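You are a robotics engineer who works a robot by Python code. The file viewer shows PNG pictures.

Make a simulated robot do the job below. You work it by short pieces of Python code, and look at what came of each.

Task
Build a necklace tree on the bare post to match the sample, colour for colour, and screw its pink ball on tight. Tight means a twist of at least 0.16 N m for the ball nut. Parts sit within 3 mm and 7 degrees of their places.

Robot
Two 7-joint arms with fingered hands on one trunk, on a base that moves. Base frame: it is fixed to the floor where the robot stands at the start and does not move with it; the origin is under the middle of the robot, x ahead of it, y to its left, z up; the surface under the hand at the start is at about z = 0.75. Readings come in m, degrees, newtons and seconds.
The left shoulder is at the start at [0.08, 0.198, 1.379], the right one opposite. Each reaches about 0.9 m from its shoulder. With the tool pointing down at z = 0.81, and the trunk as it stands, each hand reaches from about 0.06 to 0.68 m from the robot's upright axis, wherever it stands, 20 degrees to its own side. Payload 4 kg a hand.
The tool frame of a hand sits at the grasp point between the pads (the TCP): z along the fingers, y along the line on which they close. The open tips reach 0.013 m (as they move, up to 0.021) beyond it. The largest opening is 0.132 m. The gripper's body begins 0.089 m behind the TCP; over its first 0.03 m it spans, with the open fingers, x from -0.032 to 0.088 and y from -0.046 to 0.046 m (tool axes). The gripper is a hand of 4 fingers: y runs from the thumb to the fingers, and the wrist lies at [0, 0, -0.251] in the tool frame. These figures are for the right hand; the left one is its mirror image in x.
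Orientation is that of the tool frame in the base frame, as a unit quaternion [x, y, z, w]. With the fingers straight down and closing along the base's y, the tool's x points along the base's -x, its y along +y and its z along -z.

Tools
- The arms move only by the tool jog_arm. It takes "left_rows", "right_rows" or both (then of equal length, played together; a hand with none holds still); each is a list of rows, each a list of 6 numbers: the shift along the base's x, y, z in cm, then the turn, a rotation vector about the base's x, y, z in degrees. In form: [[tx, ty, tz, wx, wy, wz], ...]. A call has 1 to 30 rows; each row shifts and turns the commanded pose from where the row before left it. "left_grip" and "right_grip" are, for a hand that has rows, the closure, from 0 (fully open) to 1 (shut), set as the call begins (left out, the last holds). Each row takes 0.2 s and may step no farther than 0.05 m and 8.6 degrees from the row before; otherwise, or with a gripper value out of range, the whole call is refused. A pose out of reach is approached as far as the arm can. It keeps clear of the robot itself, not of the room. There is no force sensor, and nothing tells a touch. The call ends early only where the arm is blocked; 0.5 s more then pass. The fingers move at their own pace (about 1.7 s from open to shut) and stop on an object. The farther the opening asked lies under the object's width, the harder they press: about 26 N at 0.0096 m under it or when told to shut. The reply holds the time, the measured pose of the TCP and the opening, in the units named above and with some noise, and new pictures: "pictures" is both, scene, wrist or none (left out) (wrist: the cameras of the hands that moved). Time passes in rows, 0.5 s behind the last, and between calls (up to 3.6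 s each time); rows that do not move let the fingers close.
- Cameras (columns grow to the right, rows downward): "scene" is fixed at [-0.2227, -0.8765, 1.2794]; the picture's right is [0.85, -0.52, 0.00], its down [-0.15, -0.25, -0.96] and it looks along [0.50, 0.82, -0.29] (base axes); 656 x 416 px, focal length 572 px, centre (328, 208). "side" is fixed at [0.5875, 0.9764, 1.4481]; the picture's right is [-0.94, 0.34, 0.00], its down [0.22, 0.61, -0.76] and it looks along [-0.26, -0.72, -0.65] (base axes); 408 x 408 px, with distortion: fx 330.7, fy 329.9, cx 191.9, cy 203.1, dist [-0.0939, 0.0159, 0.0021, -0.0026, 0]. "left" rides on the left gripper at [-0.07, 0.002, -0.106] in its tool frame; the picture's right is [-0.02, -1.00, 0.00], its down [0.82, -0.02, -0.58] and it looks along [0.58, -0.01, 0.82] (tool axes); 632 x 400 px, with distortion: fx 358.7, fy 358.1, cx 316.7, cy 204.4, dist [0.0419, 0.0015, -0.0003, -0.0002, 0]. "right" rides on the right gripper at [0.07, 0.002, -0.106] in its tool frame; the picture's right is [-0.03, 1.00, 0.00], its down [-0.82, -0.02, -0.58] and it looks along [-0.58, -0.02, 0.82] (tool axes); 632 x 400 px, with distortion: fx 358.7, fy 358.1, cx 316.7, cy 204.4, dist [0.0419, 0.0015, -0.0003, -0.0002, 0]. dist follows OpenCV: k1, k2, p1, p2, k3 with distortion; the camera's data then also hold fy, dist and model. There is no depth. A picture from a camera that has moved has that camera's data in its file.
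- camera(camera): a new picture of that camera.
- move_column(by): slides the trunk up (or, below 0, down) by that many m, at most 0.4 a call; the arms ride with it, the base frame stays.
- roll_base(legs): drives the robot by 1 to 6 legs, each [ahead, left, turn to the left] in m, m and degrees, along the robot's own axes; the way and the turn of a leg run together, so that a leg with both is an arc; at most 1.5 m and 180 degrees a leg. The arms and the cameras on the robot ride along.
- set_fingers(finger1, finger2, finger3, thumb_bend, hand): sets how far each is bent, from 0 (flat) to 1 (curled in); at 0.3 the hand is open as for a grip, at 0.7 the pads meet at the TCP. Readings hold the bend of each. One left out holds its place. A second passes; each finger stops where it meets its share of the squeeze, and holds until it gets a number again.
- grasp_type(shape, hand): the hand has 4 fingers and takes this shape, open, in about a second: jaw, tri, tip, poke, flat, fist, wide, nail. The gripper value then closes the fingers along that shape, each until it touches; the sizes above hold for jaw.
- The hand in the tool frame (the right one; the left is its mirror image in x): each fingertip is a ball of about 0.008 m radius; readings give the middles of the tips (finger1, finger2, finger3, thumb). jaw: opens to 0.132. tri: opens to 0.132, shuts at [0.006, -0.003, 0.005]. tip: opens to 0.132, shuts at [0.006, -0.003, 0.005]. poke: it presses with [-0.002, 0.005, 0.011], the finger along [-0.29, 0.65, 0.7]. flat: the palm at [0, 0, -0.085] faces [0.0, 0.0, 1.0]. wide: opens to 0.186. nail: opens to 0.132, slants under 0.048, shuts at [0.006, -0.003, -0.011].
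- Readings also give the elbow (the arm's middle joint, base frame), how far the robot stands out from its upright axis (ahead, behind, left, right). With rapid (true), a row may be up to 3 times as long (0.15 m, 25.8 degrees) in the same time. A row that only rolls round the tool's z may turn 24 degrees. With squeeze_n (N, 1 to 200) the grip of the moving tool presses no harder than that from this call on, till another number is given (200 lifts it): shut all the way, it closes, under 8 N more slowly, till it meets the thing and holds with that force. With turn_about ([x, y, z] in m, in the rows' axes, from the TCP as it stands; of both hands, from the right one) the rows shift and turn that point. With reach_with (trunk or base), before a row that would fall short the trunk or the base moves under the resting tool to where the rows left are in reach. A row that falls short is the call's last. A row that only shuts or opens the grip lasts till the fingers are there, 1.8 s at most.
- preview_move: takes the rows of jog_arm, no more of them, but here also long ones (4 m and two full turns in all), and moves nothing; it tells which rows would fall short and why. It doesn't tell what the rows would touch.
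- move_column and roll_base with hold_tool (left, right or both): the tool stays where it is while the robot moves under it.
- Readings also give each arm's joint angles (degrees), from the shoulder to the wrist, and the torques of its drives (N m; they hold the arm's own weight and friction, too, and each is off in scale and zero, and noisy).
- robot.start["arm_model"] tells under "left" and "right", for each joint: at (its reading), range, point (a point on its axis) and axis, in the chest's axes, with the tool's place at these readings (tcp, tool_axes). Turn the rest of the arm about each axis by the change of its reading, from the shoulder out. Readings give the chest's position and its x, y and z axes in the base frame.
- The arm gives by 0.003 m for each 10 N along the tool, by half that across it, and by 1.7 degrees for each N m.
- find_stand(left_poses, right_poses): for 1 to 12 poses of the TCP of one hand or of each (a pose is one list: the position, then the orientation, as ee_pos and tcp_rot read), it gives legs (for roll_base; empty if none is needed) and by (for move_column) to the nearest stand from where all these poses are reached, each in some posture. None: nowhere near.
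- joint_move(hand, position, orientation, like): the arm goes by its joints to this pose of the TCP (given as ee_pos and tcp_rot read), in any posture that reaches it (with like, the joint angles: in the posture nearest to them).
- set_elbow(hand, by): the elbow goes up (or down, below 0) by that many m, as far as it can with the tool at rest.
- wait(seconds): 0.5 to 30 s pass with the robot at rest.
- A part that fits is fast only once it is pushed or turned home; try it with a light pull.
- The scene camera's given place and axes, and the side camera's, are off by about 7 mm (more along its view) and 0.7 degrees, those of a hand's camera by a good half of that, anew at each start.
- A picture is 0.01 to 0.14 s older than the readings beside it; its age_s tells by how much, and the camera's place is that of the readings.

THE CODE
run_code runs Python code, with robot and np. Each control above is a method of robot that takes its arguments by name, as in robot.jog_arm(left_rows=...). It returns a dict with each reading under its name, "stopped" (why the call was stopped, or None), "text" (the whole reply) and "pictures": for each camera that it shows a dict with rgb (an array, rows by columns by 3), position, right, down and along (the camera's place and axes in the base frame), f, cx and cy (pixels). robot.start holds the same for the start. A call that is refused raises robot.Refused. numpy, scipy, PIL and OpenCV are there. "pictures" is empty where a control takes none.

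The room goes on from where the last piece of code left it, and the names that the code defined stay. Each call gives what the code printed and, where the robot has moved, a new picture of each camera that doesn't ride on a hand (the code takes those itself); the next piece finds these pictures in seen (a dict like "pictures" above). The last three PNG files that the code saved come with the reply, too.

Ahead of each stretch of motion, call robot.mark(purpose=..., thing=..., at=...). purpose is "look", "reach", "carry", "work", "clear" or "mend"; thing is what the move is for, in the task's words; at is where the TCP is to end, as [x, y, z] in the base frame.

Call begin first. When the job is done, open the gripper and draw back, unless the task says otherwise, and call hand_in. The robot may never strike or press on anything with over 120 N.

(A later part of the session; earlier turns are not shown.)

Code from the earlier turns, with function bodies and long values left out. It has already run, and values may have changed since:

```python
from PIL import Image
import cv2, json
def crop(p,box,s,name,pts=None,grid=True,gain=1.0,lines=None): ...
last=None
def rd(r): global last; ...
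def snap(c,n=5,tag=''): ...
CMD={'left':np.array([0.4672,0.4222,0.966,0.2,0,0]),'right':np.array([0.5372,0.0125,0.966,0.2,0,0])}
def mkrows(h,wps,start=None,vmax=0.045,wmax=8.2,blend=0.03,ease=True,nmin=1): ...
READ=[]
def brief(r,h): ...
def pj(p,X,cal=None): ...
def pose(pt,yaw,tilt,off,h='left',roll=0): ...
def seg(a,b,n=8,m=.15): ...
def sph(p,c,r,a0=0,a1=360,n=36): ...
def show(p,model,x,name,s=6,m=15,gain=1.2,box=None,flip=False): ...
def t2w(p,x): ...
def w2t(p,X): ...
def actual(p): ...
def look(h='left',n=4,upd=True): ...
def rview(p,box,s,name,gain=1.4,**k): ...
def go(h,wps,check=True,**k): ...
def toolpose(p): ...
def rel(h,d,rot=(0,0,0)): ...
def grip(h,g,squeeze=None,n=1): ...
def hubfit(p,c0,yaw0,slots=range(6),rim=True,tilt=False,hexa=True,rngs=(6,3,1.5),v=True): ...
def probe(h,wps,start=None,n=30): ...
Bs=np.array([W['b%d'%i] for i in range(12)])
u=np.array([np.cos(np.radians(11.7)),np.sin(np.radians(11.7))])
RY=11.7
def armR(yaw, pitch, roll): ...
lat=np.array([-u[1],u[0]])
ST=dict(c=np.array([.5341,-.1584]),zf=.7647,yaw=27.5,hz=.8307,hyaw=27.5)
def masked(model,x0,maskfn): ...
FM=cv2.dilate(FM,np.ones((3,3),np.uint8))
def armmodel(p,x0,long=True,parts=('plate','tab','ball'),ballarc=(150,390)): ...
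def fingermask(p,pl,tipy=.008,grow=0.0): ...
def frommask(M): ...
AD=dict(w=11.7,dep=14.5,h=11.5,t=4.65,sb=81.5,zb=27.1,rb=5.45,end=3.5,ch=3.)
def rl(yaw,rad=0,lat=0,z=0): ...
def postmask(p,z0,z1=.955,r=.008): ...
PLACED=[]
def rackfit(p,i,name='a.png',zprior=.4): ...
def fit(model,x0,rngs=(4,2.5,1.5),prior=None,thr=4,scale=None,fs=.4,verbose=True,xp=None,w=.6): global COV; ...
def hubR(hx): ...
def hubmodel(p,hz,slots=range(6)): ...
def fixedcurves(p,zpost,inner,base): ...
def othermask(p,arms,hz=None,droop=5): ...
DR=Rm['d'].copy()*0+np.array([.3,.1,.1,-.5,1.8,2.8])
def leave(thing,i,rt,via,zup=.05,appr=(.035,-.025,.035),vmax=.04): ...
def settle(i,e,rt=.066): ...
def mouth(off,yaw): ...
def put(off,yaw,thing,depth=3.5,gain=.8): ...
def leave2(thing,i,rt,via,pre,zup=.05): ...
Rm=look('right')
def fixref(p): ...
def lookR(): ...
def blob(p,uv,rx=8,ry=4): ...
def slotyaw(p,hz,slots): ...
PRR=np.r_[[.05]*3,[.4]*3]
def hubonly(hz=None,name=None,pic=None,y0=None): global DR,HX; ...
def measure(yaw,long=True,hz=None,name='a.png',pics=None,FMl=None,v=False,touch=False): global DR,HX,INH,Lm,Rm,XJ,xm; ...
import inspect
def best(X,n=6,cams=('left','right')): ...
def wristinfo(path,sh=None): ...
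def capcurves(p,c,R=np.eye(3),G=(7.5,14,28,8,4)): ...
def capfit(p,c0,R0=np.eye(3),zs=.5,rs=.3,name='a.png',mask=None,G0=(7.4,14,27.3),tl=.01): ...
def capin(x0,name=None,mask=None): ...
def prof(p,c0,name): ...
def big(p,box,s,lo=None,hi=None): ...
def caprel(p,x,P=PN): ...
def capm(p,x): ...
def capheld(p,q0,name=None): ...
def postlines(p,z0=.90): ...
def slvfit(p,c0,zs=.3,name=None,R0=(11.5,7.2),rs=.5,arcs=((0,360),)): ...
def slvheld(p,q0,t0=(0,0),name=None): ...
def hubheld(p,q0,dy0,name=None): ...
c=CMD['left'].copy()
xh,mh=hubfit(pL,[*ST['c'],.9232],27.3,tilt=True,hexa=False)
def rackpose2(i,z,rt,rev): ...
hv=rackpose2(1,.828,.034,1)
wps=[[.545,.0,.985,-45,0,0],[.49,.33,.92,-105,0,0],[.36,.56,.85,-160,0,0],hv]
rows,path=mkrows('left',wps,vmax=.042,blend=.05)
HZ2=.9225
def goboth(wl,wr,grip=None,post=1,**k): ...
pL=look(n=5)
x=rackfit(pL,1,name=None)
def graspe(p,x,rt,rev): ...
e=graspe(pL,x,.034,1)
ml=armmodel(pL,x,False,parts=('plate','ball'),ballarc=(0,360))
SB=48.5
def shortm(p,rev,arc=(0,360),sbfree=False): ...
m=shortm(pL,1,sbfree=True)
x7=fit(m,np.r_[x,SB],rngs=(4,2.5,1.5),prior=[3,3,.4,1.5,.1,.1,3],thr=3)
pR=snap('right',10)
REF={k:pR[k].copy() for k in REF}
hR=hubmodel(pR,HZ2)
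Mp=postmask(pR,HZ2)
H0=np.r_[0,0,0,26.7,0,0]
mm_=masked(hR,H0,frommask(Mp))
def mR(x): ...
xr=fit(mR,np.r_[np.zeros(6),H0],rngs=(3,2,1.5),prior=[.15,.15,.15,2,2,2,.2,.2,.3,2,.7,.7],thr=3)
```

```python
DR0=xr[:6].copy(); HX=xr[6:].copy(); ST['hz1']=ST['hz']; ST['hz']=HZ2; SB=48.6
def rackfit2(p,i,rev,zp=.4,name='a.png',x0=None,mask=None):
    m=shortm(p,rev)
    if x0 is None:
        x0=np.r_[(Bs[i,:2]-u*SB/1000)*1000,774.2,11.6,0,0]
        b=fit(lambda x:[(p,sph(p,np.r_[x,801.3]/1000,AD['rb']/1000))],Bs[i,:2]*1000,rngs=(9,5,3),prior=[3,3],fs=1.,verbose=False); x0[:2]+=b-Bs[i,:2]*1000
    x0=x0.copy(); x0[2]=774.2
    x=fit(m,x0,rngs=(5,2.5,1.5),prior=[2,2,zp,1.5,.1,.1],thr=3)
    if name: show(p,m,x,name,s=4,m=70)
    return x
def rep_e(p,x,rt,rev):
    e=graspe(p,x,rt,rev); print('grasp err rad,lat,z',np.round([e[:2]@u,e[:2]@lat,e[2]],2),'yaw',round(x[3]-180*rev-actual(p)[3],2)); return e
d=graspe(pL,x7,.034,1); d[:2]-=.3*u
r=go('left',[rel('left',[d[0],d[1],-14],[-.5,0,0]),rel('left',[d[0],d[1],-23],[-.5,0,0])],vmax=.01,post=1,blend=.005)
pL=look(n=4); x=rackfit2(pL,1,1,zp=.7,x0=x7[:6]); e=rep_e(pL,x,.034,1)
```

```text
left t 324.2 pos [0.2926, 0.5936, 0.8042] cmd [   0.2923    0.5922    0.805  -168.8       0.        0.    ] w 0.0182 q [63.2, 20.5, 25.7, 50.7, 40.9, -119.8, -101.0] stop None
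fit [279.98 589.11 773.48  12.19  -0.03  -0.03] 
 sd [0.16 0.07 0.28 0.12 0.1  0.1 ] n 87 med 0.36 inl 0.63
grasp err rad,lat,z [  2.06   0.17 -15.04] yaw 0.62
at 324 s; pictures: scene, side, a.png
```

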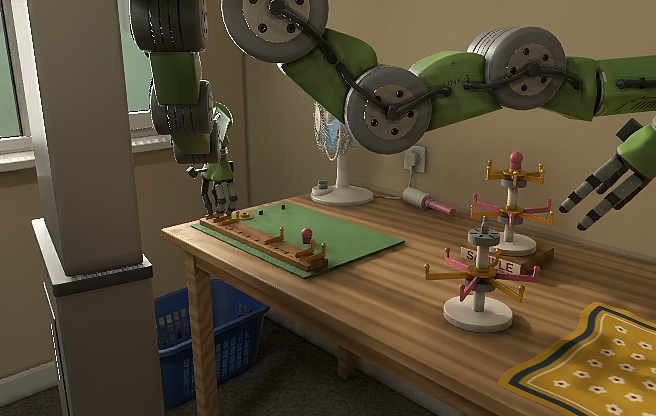

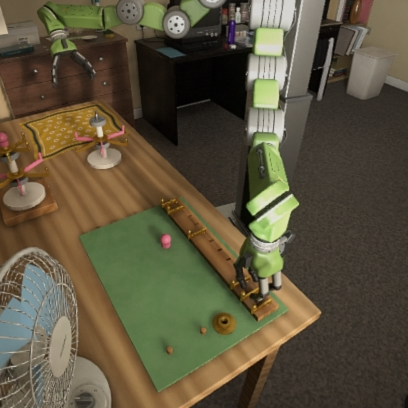

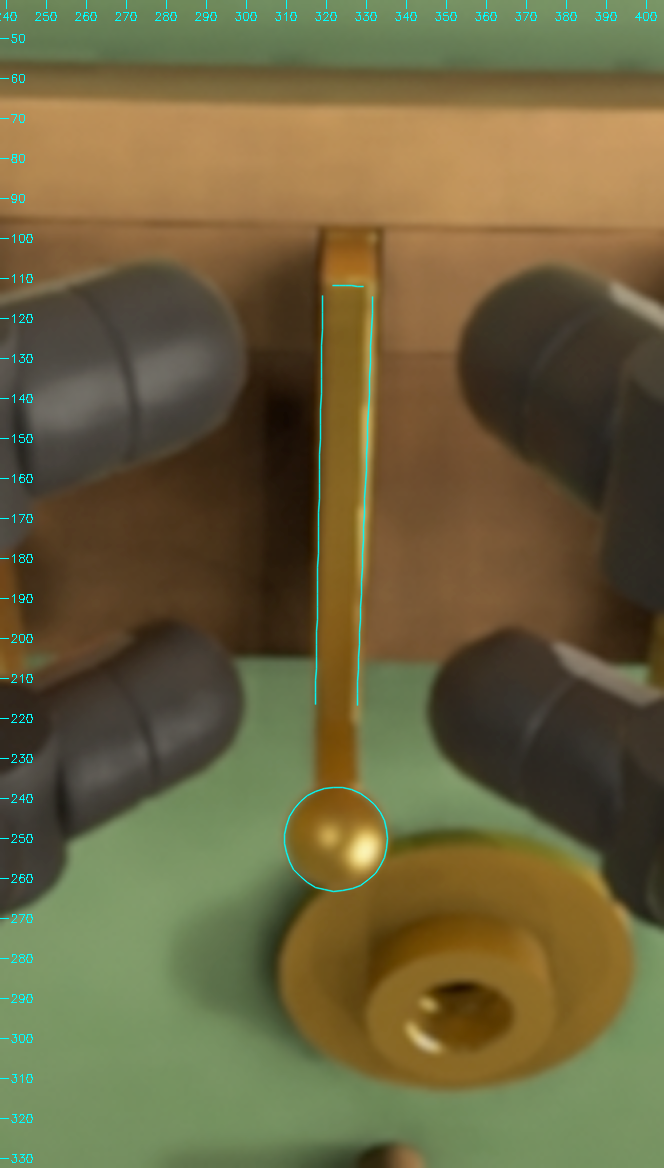

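```python
d=np.r_[1.4*u,e[2]+.5]
r=go('left',[rel('left',[d[0],d[1],d[2]*.3],[.5,0,0]),rel('left',d,[.5,0,0])],vmax=.005,post=1,blend=.002); print(r['left_joint torques'],r['left_fingertips'])
pL=look(n=4); x=rackfit2(pL,1,1,zp=.7,x0=x); e=rep_e(pL,x,.034,1)
```

```text
left t 325.3 pos [0.2951, 0.5935, 0.7901] cmd [   0.2936    0.5925    0.7905 -168.3       0.        0.    ] w 0.0182 q [63.1, 21.8, 23.2, 49.4, 38.8, -116.1, -102.9] stop None
[-0.04, 14.9, 10.44, 5.69, -0.07, -0.04, -0.03] [[-0.0182, 0.0174, 0.0055], [0.0178, 0.0167, 0.0052], [0.0185, -0.0169, 0.0046], [-0.0193, -0.0175, 0.0052]]
fit [279.13 588.69 773.31  11.91  -0.07  -0.06] 
 sd [0.16 0.07 0.23 0.11 0.1  0.1 ] n 89 med 0.47 inl 0.71
grasp err rad,lat,z [ 0.35 -0.2  -0.49] yaw 0.27
at 325 s; pictures: scene, side, a.png
```

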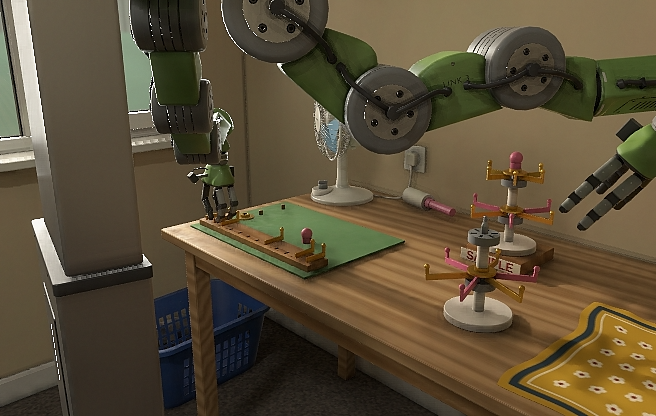

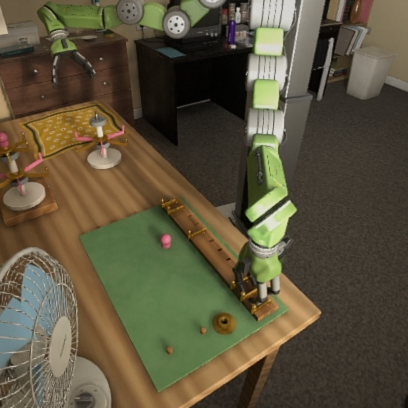

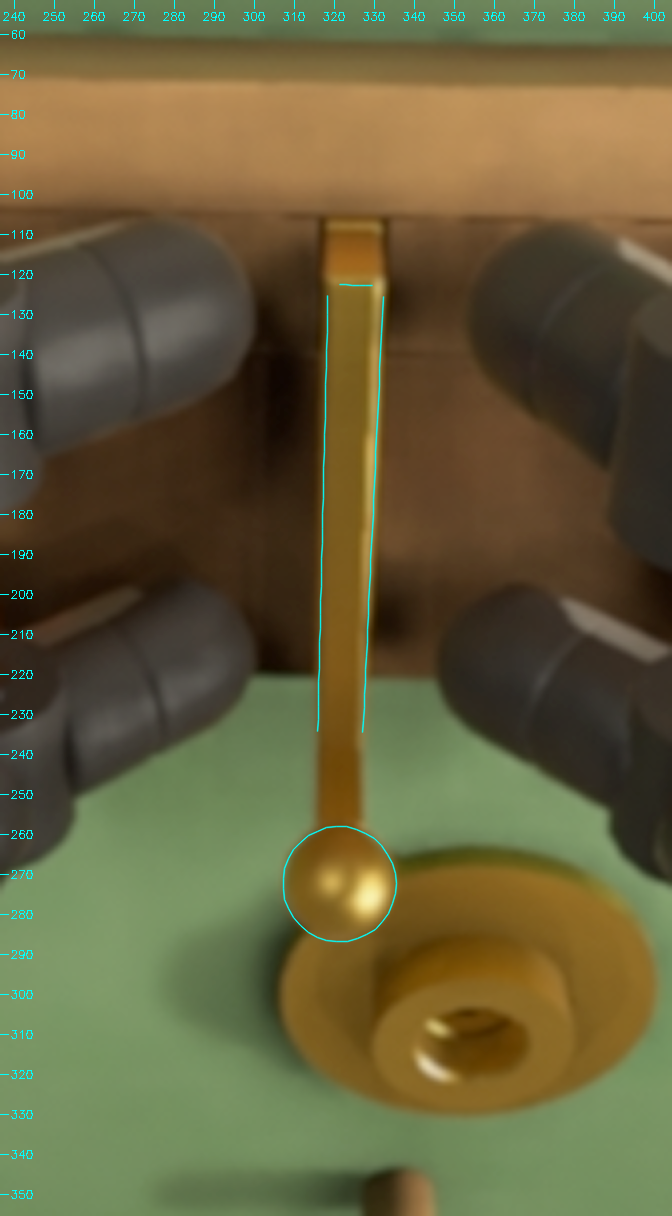

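```python
grip('left',1.0,squeeze=18)
robot.mark(purpose="carry",thing="short gold arm to its slot in the upper hub",at=[*map(float,ST['c']+rl(87,.034)[:2]),.939])
r=go('left',[rel('left',[0,0,26])],vmax=.011,quiet=True); print(r['left_fingertips'])
pL=look(n=5)
def heldm(p,rev,rt):
    base=shortm(p,rev,arc=(160,380) if (not rev and rt<.04) else (0,360))
    def m(x):
        R=armR(*x[3:6]); T=lambda q:(np.array(q)@R.T+x[:3])/1000; t=AD['t']/2; w=AD['w']/2; cs=base(x)
        ex=[(p,seg(T([-w,s*t,-AD['dep']+3]),T([-w,s*t,AD['h']]),12,.03)) for s in(1,-1)] if rev else []
        return ex+cs
    return m
TIPM=np.zeros((400,632),np.uint8); TIPM[111:154,290:362]=1; TIPM[194:239,290:362]=1
def heldmasked(p,rev,rt,x0,M=None,tab=True):
    m=heldm(p,rev,rt); M=TIPM if M is None else (M|TIPM); k=0 if (tab or not rev) else 2
    a=masked(lambda x:m(x)[k:-1],x0,frommask(M)); return lambda x:a(x)+m(x)[-1:]
def inhand2(p,rev,rt,inh,name=None,tab=True):
    x0=np.r_[t2w(p,inh)*1000,actual(p)[3]+180*rev,0,0]; m=heldmasked(p,rev,rt,x0,tab=tab)
    x=fit(m,x0,rngs=(6,3,1.5),prior=[2,2,.8,2,.5,.5],thr=3,verbose=False)
    if name: show(p,m,x,name,s=4,m=40)
    q=w2t(p,x[:3]/1000); dy=x[3]-180*rev-actual(p)[3]; print('in hand',(q*1000).round(1),'dyaw',round(dy,2),'pitch,roll',x[4:].round(1),'sd',np.sqrt(np.diag(COV))[:4].round(2)); return q,dy,x
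INH,dy,xa=inhand2(pL,1,.034,np.array([-.0147,.0005,.0162]),'a.png')
```

```text
grip 0.0019 jaw [[-0.018, 0.0083, 0.0039], [0.018, 0.0072, 0.0048], [0.0181, -0.0077, 0.0054], [-0.0193, -0.0075, 0.0036]] None
[[-0.018, 0.0083, 0.0039], [0.018, 0.0072, 0.0048], [0.0181, -0.0077, 0.0054], [-0.0193, -0.0075, 0.0036]]
in hand [-15.5   1.2  16.3] dyaw 0.94 pitch,roll [-0.   0.4] sd [0.55 0.14 0.55 0.24]
at 328 s; pictures: scene, side, a.png
```

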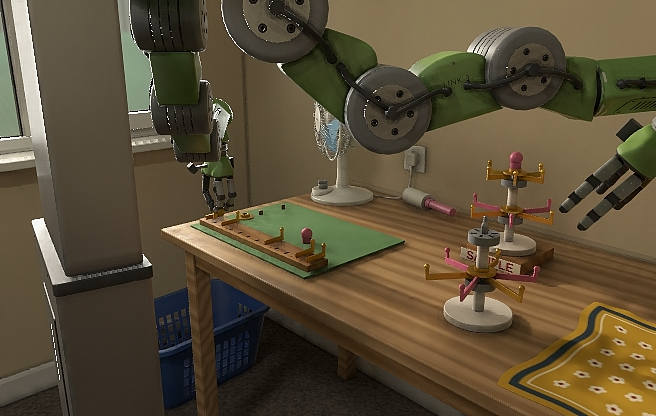

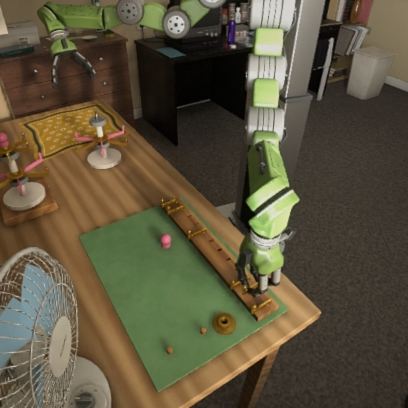

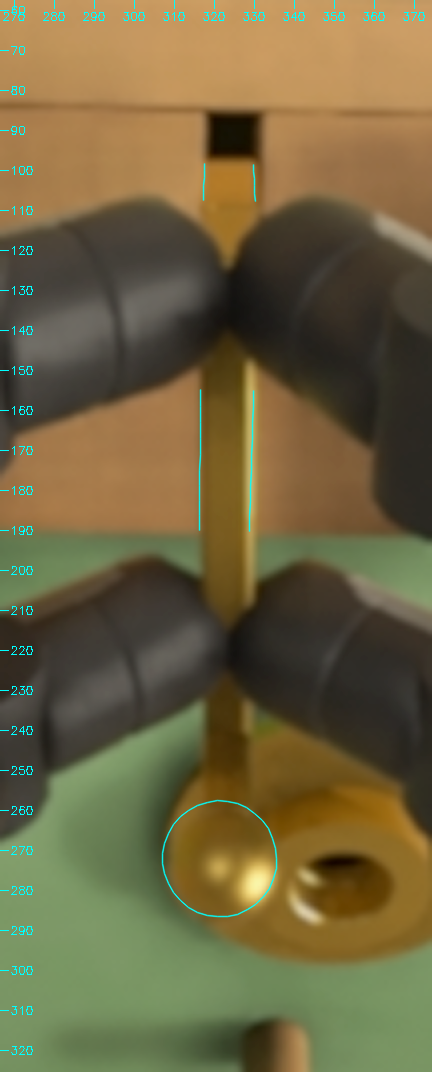

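```python
def hover2(yaw,hy,inh,gap=4.5):
    sz=(hubR(HX)@rl(yaw,19))[2]/1000
    o=np.r_[ST['c']+HX[:2]/1000+rl(yaw,.019)[:2],HZ2+sz+(AD['dep']+gap)/1000]
    return pose(o,hy,0,inh)
def armsil(p,x,grow=2):
    M=np.zeros(p['rgb'].shape[:2],np.uint8); R=armR(*x[3:6])
    for lo,hi in (((-6.5,-2.8,-15),(6.5,2.8,12)),((-6.5,-2.8,0),(53,2.8,12)),((42,-6,10),(55,6,33))):
        C=np.array([[a,b,c] for a in(lo[0],hi[0]) for b in(lo[1],hi[1]) for c in(lo[2],hi[2])])@R.T+x[:3]
        C[:,2]=np.maximum(C[:,2],HZ2*1000)
        cv2.fillConvexPoly(M,cv2.convexHull(pj(p,C/1000).round().astype(np.int32)),1)
    return cv2.dilate(M,np.ones((2*grow-1,2*grow-1),np.uint8))
FM0=FM.copy(); FM0[40:112,290:362]=0; FM0[243:300,305:345]=0; FM0[104:113,290:362]=1
def measure2(yaw,rev,rt,touch=False,name='a.png'):
    global INH,Lm,Rm,xm,HX,DR
    hz=HZ2; Lm,Rm=look(n=5),lookR(); Rm['d']=DR0.copy(); Lm['d']=np.zeros(6)
    inside=t2w(Lm,INH)[2]-hz<.0135
    inh,dy,a0=inhand2(Lm,rev,rt,INH,tab=False)
    same=[(HX[3]+60*np.round((a-HX[3])/60),z,l) for a,z,l in PLACED if abs(z-hz)<.02]
    free=[k for k in range(6) if not any(abs((HX[3]+60*k-a+180)%360-180)<25 for a,z,l in same)]
    sub=lambda mod,x0,M:masked(mod,x0,frommask(M))
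    front=[q for q in same if np.cos(np.radians(q[0]-285))>np.cos(np.radians(yaw-285))]
    Mf=fingermask(Rm,Lm,grow=-.001); Mo=othermask(Rm,same); Mp=postmask(Rm,hz); held=armsil(Rm,a0)
    hR=hubmodel(Rm,hz,free); hL=hubmodel(Lm,hz,free)
    m1=sub(lambda h:hR(h)[:-1],HX,Mf|Mo|held|Mp); m2=sub(lambda h:hR(h)[-1:],HX,Mf|Mo|held)
    MpL=postmask(Lm,hz,.937,.0075)|postmask(Lm,.937,.956,.005); ML=FM0|othermask(Lm,same)|MpL|armsil(Lm,a0)
    mhL=sub(lambda h:hL(h)[:-1],HX,ML)
    def stageL(x): Lm['d']=x.copy(); return mhL(HX)
    d=fit(stageL,np.zeros(6),rngs=(7,4,2),prior=[.12]*3+[1.5]*3,thr=3,verbose=False); stageL(d)
    a0=np.r_[t2w(Lm,inh)*1000,actual(Lm)[3]+180*rev+dy,0,0]
    mhL=sub(lambda h:hL(h)[:-1],HX,FM0|othermask(Lm,same)|postmask(Lm,hz,.937,.0075)|postmask(Lm,.937,.956,.005)|armsil(Lm,a0))
    aL=heldmasked(Lm,rev,rt,a0,tab=False)
    behind=np.cos(np.radians(yaw-285))<-.5
    aR=sub(armmodel(Rm,a0,False,parts=('plate',) if inside else ('plate','tab')),a0,Mf|othermask(Rm,front)|(Mp if behind else 0))
    k=2.5 if touch else 1.3
    def allm(x):
        Lm['d']=x[:6].copy(); Rm['d']=x[6:12].copy(); h=x[12:18]; return mhL(h)+m1(h)+m2(h)+aL(x[18:])+aR(x[18:])
    x0=np.r_[d,DR0,HX,a0]
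    x=fit(allm,x0,rngs=(2.5,2,1.5),prior=np.r_[[.12]*3,[1.5]*3,PRR,.2*k,.2*k,.25,.6*k,.5*k,.5*k,3,3,1.0,2,.7,.5],xp=np.r_[np.zeros(6),DR0,HX,a0],thr=3,verbose=False); cur=allm(x)
    HX=x[12:18].copy(); DR=x[6:12].copy(); xm=x[18:]; INH=w2t(Lm,xm[:3]/1000)
    def offs(x):
        hx=x[12:18]; sy=hx[3]+60*np.round((yaw-hx[3])/60); Rs=hubR(hx)@armR(sy,0,0)
        o=np.r_[ST['c'],hz]*1000+hx[:3]+Rs@[19,0,0]
        return (x[18:21]+armR(*x[21:24])@[0,0,-AD['dep']]-o)@Rs,sy
    off,sy=offs(x); J=np.array([(offs(x+1e-3*e)[0]-off)/1e-3 for e in np.eye(len(x))]).T
    print('hub',HX.round(1),'slot yaw %.1f arm ypr'%sy,xm[3:].round(1),'dL',x[:6].round(1),'dR',(DR-DR0).round(1),'inhand',(INH*1000).round(1))
    print('OFF rad,lat,z',off.round(2),'+-',np.sqrt(np.diag(J@COV@J.T)).round(2),'torques',last['left_joint torques'])
    a=show(Lm,lambda _:cur,None,None,s=4,box=(230,30,420,290) if rev else (230,70,420,330),gain=1.3)
    uv=pj(Rm,[*ST['c'],hz+.01])[0].astype(int)
    b=show(Rm,lambda _:cur,None,None,s=8,box=(uv[0]-65,uv[1]-65,uv[0]+65,uv[1]+65),flip=True,gain=1.3)
    if name: Image.fromarray(np.hstack([a,b])).save(name)
    return off
def fly2(yaw,hy,via,rev,rt,thing='short gold arm'):
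    hv=hover2(yaw,hy,INH); out=np.r_[rl(yaw,.008),0,0,0]
    wps=via+[hv+out+[0,0,.036,0,0,0],hv+[0,0,.016,0,0,0]]
    rows,path=mkrows('left',wps,vmax=.04,blend=.06); print(len(rows),wristinfo(path)[::4].tolist())
    r=go('left',wps,vmax=.04,blend=.06)
    r=go('left',[hv],vmax=.006,post=1)
    return measure2(yaw,rev,rt)
via=[rel('left',[5,0,60]),[.43,.44,.915,-148,0,0],[.535,.14,.97,-115,0,0]]
off=fly2(86.8,86.8-180-.6,via,1,.034)
```

```text
23 [[0.514, 63.029, 0.237, 0.566], [0.492, 53.662, 0.161, 0.517], [0.468, 35.681, 0.133, 0.486], [0.45, 16.62, 0.106, 0.462], [0.473, -2.23, 0.082, 0.48], [0.505, -20.011, 0.067, 0.509]]
left t 333.8 pos [0.5344, -0.1219, 0.973] cmd [  0.5348  -0.124    0.974  -93.8      0.       0.    ] w 0.0017 q [-28.7, 21.6, 67.2, 15.4, 47.4, -130.7, 72.2] stop None
left t 335.1 pos [0.5353, -0.1235, 0.9574] cmd [  0.5348  -0.124    0.958  -93.8      0.       0.    ] w 0.0017 q [-28.7, 21.0, 65.2, 16.5, 45.8, -128.2, 70.6] stop None
in hand [-13.1   1.   17.1] dyaw 1.39 pitch,roll [-0.3 -0. ] sd [0.09 0.57 0.56 0.24]
hub [-0.2  0.2  0.2 26.7  0.2 -0.1] slot yaw 86.7 arm ypr [87.8 -0.4  0.3] dL [ 0.   0.  -0.   1.8 -0.1 -1.2] dR [ 0.   0.   0.   0.1 -0.5 -0.3] inhand [-12.6   0.9  17.6]
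OFF rad,lat,z [2.96 1.43 2.92] +- [0.62 0.19 0.64] torques [-0.25, 16.0, 11.6, 5.99, 0.04, -0.02, -0.02]
at 335 s; pictures: scene, side, a.png
```

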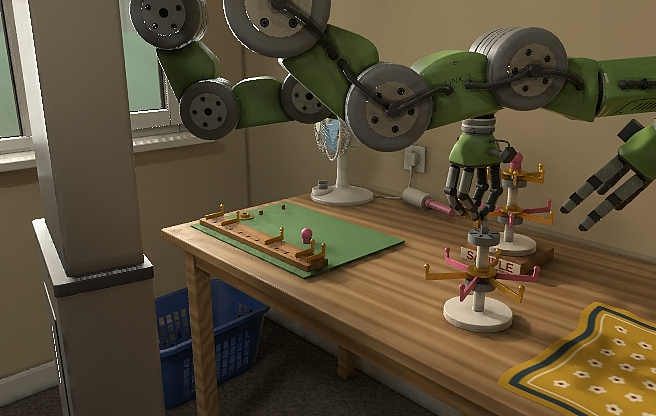

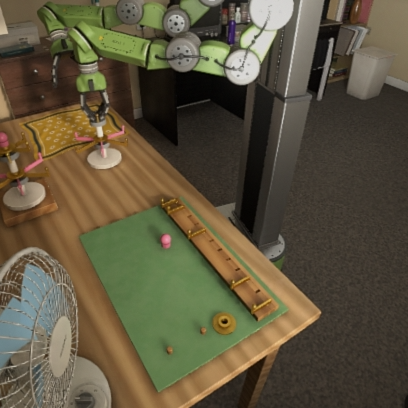

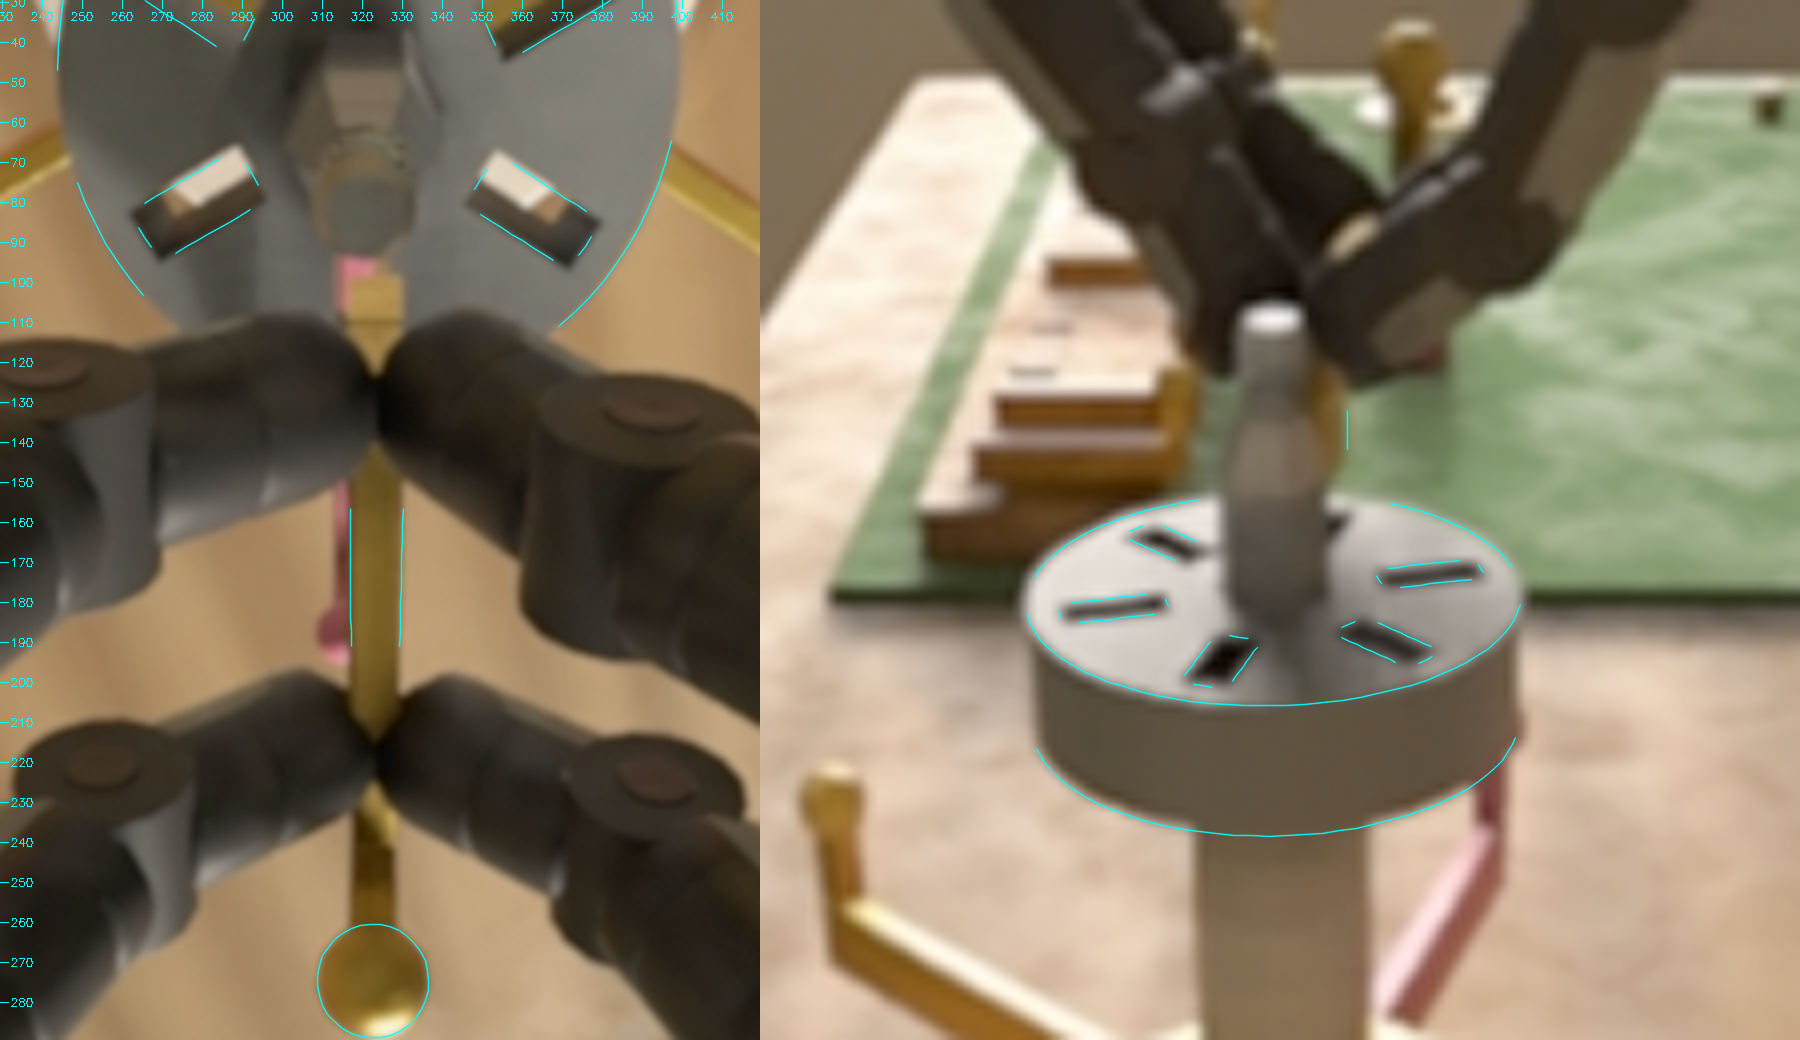

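```python
def heldm(p,rev,rt):
    base=shortm(p,rev,arc=(160,380) if (not rev and rt<.04) else (0,360))
    def m(x):
        R=armR(*x[3:6]); T=lambda q:(np.array(q)@R.T+x[:3])/1000; t=AD['t']/2; w=AD['w']/2; cs=base(x); zt=-AD['dep']+AD['ch']
        ex=[(p,seg(T([-w,s*t,zt]),T([-w,s*t,AD['h']]),16,.03)) for s in(1,-1)]+[(p,seg(T([-w,-t,zt]),T([-w,t,zt]),14,.2))] if rev else []
        return ex+cs
    return m
def heldmasked(p,rev,rt,x0,M=None,tab=True):
    m=heldm(p,rev,rt); M=TIPM if M is None else (M|TIPM); k=0 if (tab or not rev) else 3
    a=masked(lambda x:m(x)[k:-1],x0,frommask(M)); return lambda x:a(x)+m(x)[-1:]
x=xm.copy(); m=heldm(Lm,1,.034)
x2=np.r_[t2w(Lm,[-.0147,.0008,.0162])*1000,xm[3:]]
hL=hubmodel(Lm,HZ2)
a=crop(Lm,(295,80,355,135),12,None,gain=1.3,lines=[pj(Lm,c[1]) for c in m(x)+hL(HX)])
b=crop(Lm,(295,80,355,135),12,None,gain=1.3,lines=[pj(Lm,c[1]) for c in m(x2)+hL(HX)])
c_=crop(Lm,(295,245,355,300),12,None,gain=1.3,lines=[pj(Lm,c[1]) for c in m(x)])
d_=crop(Lm,(295,245,355,300),12,None,gain=1.3,lines=[pj(Lm,c[1]) for c in m(x2)])
Image.fromarray(np.vstack([np.hstack([a,b]),np.hstack([c_,d_])])).save('a.png')
```

```text
at 335 s; pictures: a.png
```

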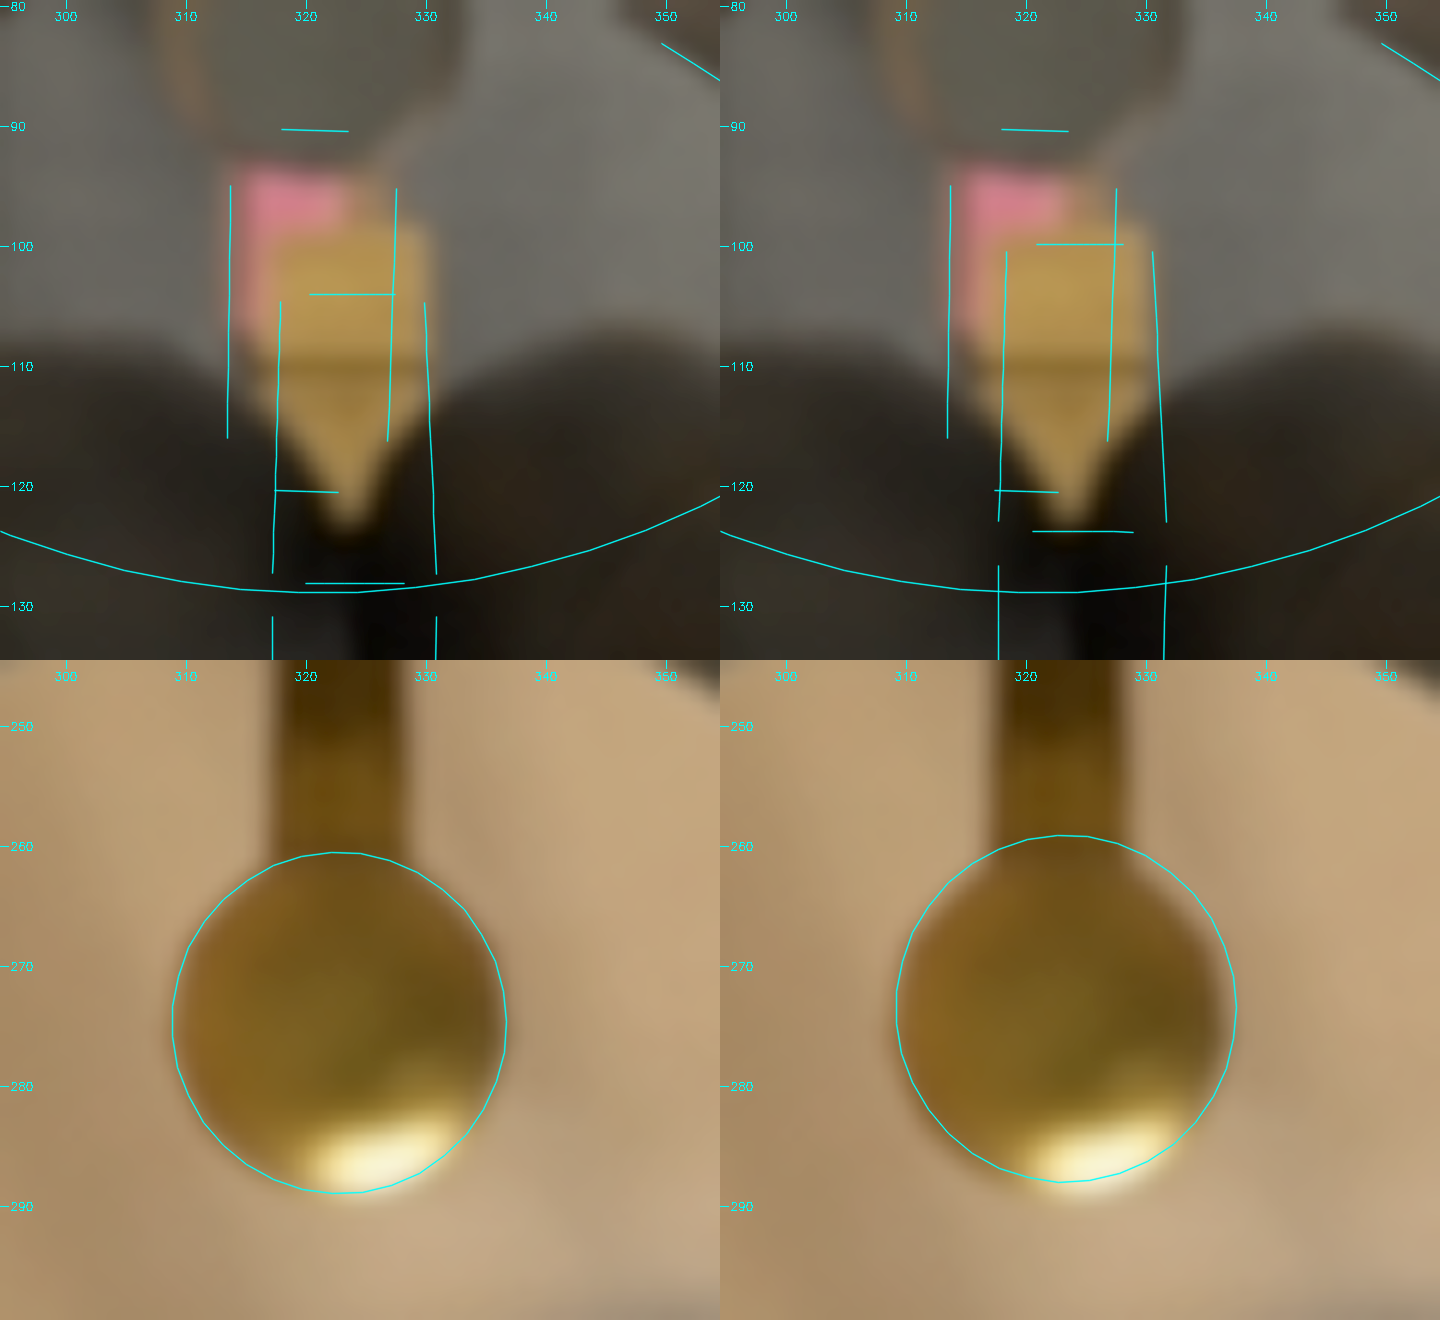

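```python
src=inspect.getsource(measure2).replace("inhand2(Lm,rev,rt,INH,tab=False)","inhand2(Lm,rev,rt,INH,tab=not inside)").replace("aL=heldmasked(Lm,rev,rt,a0,tab=False)","aL=heldmasked(Lm,rev,rt,a0,tab=not inside)")
exec(src)
def shortm(p,rev,arc=(0,360),sbfree=False):
    def m(x):
        R=armR(*x[3:6]); T=lambda q:(np.array(q)@R.T+x[:3])/1000; t=AD['t']/2; h=AD['h']; w=AD['w']/2
        cs=[seg(T([-w,s*t,h]),T([SB-5,s*t,h]),30,.02) for s in(1,-1)]+[seg(T([-w,-t,h]),T([-w,t,h]),6,.2)]
        if not rev: cs+=[seg(T([SB+AD['end'],-t,0]),T([SB+AD['end'],t,0]),5,.25)]
        return [(p,C) for C in cs]+[(p,sph(p,T([SB,0,AD['zb']]),RB/1000,*arc,n=28))]
    return m
RB=5.33
INH=np.array([-.0148,.0008,.0161]); HX=xr[6:].copy()
off=measure2(86.8,1,.034)
print(pj(Lm,(xm[:3]+armR(*xm[3:])@[-5.85,0,0])/1000))
```

```text
in hand [-18.    1.5  13. ] dyaw 1.65 pitch,roll [ 0.3 -0.4] sd [0.07 0.09 0.23 0.24]
hub [-0.2  0.2  0.1 26.7  0.2 -0.1] slot yaw 86.7 arm ypr [88.  -0.3 -0.1] dL [ 0.1  0.   0.   1.7 -0.1 -1.1] dR [ 0.1  0.  -0.   0.1 -0.5 -0.3] inhand [-18.    1.4  12.6]
OFF rad,lat,z [-2.45  0.88  7.92] +- [0.17 0.16 0.34] torques [-0.25, 16.0, 11.6, 5.99, 0.04, -0.02, -0.02]
[[323.2056 105.3685]]
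at 335 s; pictures: a.png
```

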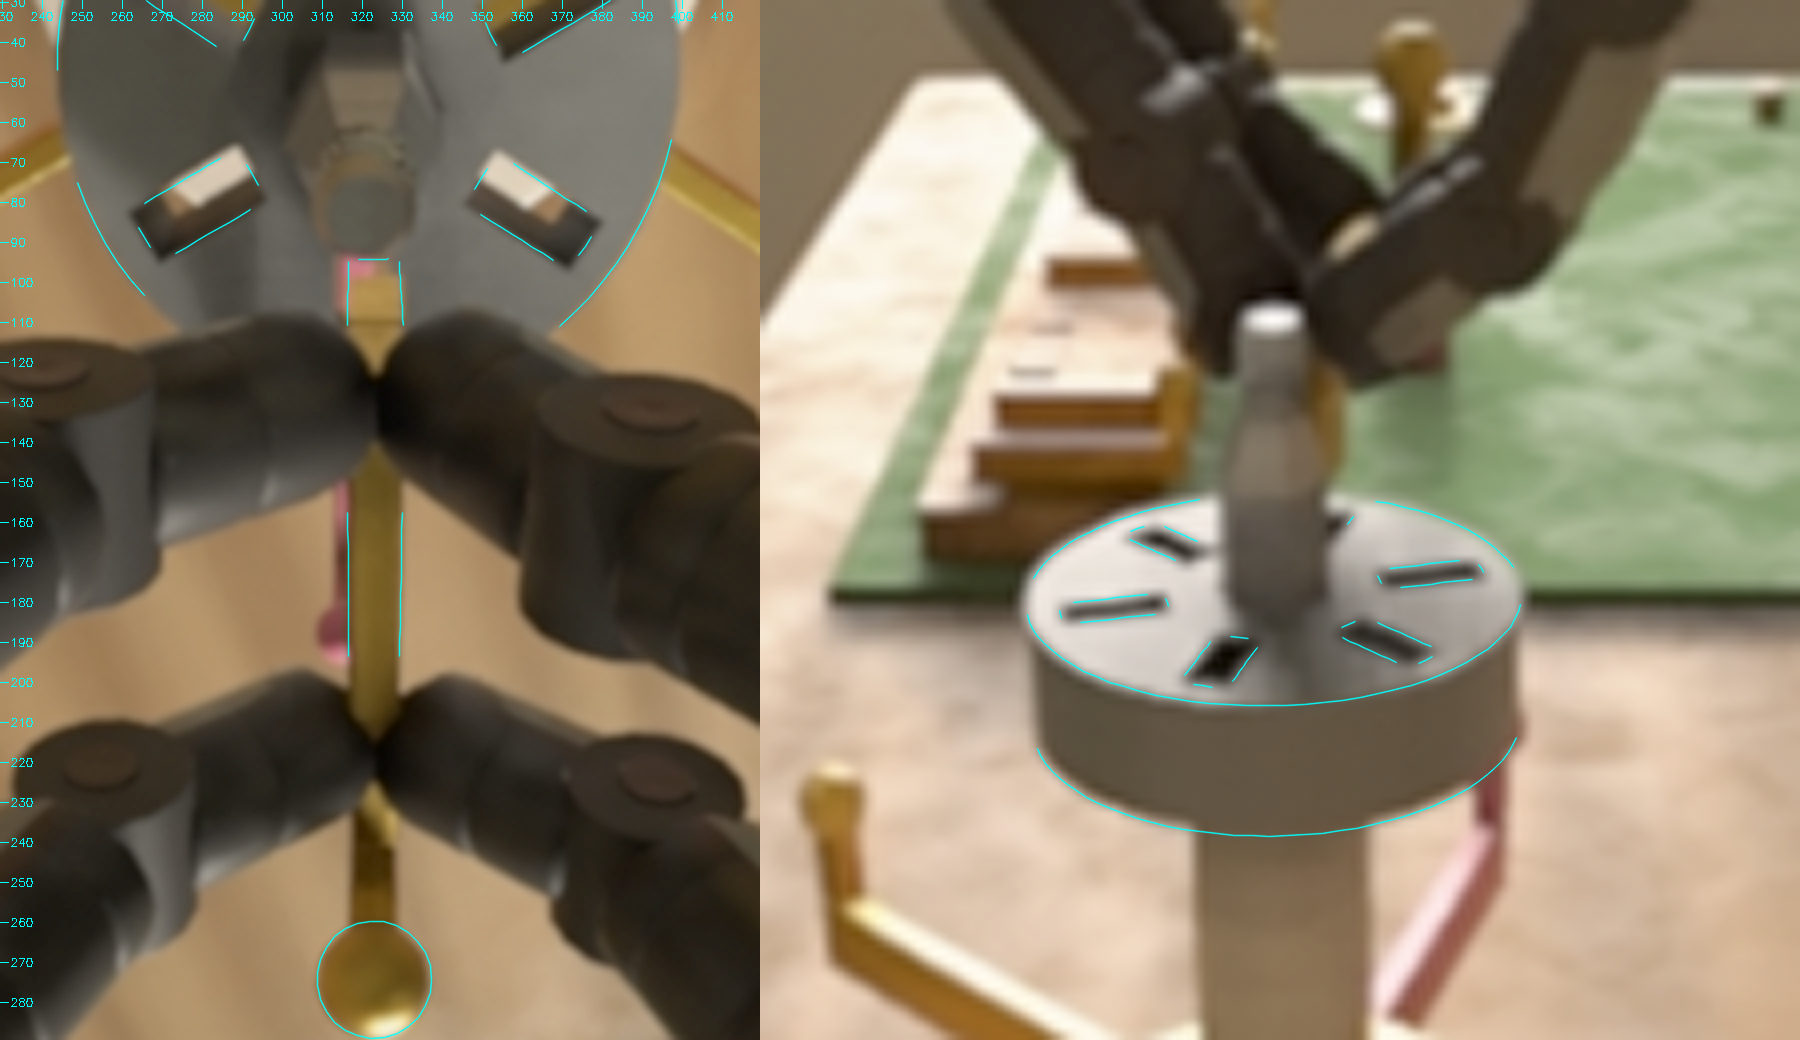

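```python
def inhand2(p,rev,rt,inh,name=None,tab=True,rngs=(2.5,2,1.5)):
    x0=np.r_[t2w(p,inh)*1000,actual(p)[3]+180*rev+.8,0,0]; m=heldmasked(p,rev,rt,x0,tab=tab)
    x=fit(m,x0,rngs=rngs,prior=[1.5,1.5,.6,1.5,.5,.5],thr=3,verbose=False)
    if name: show(p,m,x,name,s=4,m=40)
    q=w2t(p,x[:3]/1000); dy=x[3]-180*rev-actual(p)[3]; print('in hand',(q*1000).round(1),'dyaw',round(dy,2),'pitch,roll',x[4:].round(1),'sd',np.sqrt(np.diag(COV))[:4].round(2)); return q,dy,x
INH=np.array([-.0150,.001,.0158]); HX=xr[6:].copy()
off=measure2(86.8,1,.034)
print(pj(Lm,(xm[:3]+armR(*xm[3:])@[-5.85,0,0])/1000))
```

```text
in hand [-15.7   1.1  14.9] dyaw 1.55 pitch,roll [0.  0.3] sd [0.05 0.1  0.23 0.23]
hub [-0.2  0.2  0.1 26.7  0.2 -0.1] slot yaw 86.7 arm ypr [87.9 -0.3  0.4] dL [ 0.1  0.  -0.   1.8 -0.1 -1.1] dR [ 0.1  0.  -0.   0.1 -0.5 -0.3] inhand [-15.7   1.1  14.7]
OFF rad,lat,z [-0.15  1.26  5.87] +- [0.18 0.13 0.34] torques [-0.25, 16.0, 11.6, 5.99, 0.04, -0.02, -0.02]
[[323.7508 109.774 ]]
at 335 s; pictures: a.png
```

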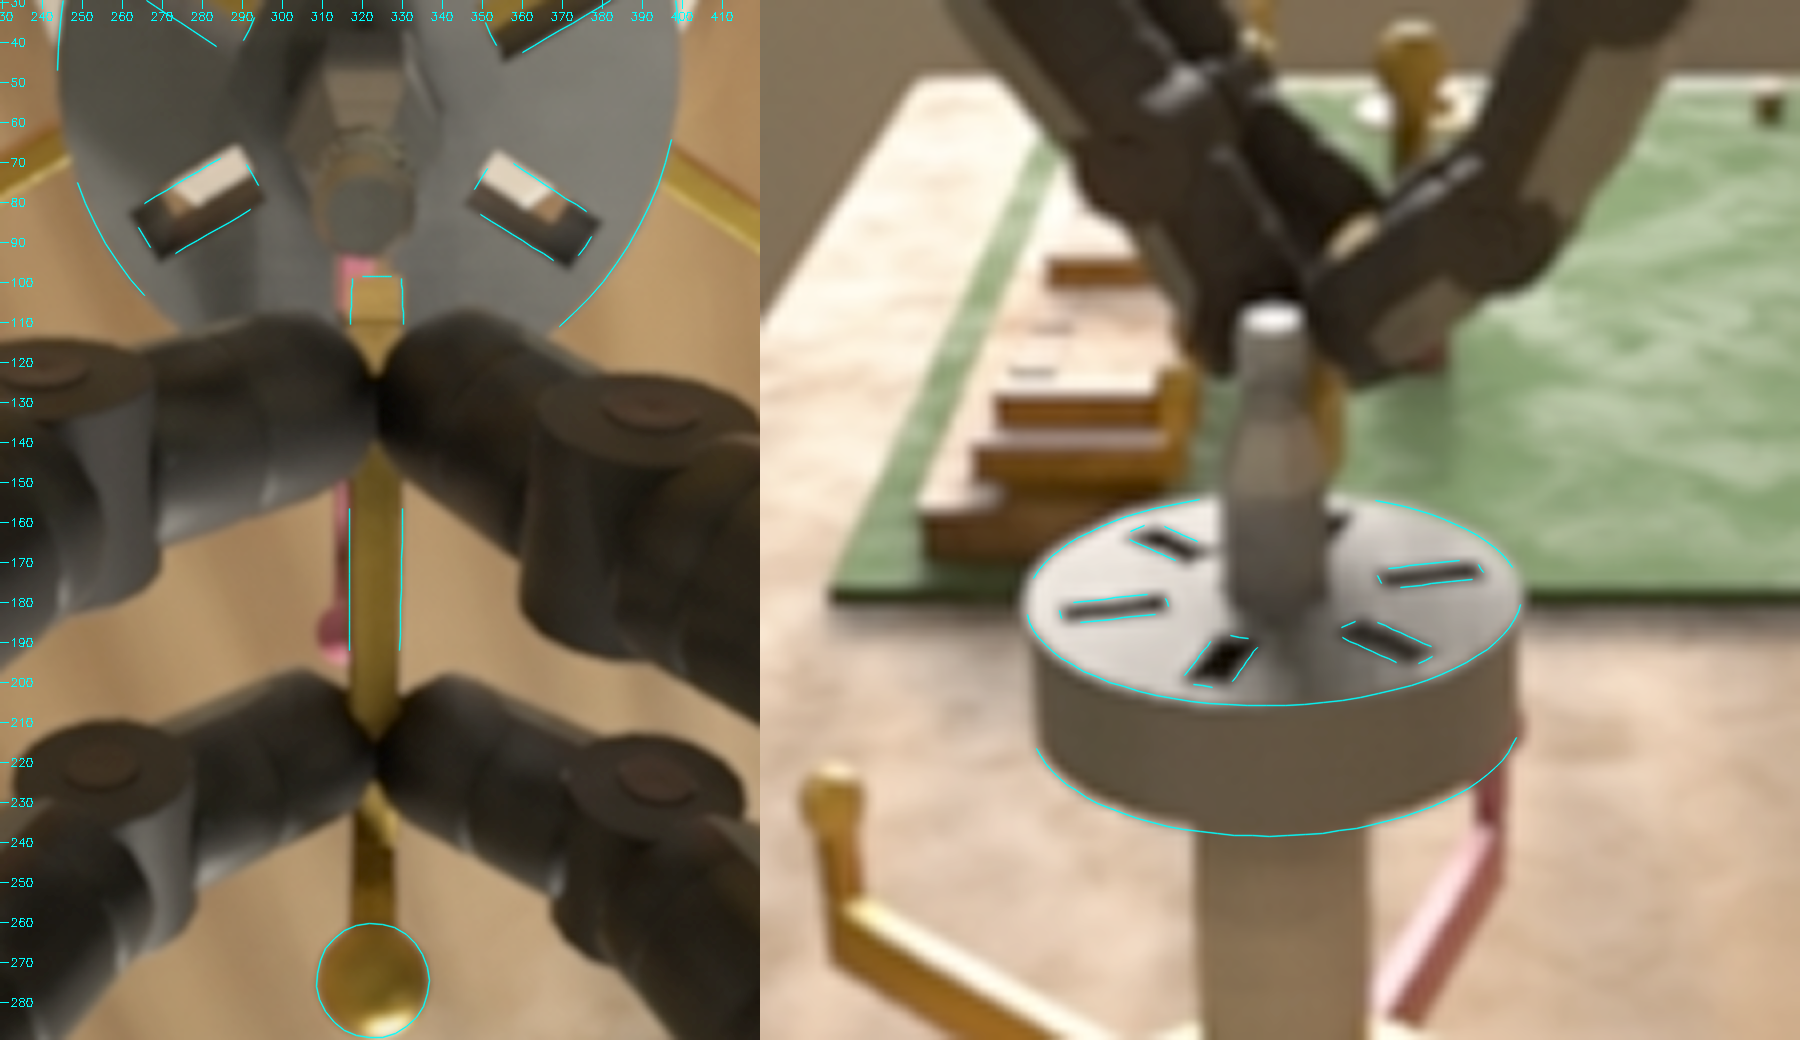

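```python
put(off,86.7,'short gold arm',gain=.75)
off=measure2(86.7,1,.034,touch=True)
```

```text
at mouth [-0.18  1.27  0.  ]
left t 336.9 pos [0.5355, -0.1233, 0.9484] cmd [  0.5358  -0.1239   0.9486 -93.8      0.       0.    ] w 0.0017 q [-28.7, 20.8, 63.5, 17.7, 45.2, -127.2, 70.0] stop None
in hand [-15.3   1.2  15. ] dyaw 1.56 pitch,roll [-0.3  0. ] sd [0.09 0.5  0.48 0.24]
hub [-0.   0.9  0.3 27.9  0.1 -0.2] slot yaw 87.9 arm ypr [87.8 -0.3  0.1] dL [ 0.1  0.   0.   1.6 -0.1 -1.3] dR [ 0.   0.  -0.   0.1 -0.5 -0.2] inhand [-14.6   1.2  15.7]
OFF rad,lat,z [ 0.66  0.4  -3.98] +- [0.7 0.2 0.7] torques [0.07, 17.08, 11.26, 5.98, 0.02, -0.13, 0.01]
at 337 s; pictures: scene, side, a.png
```

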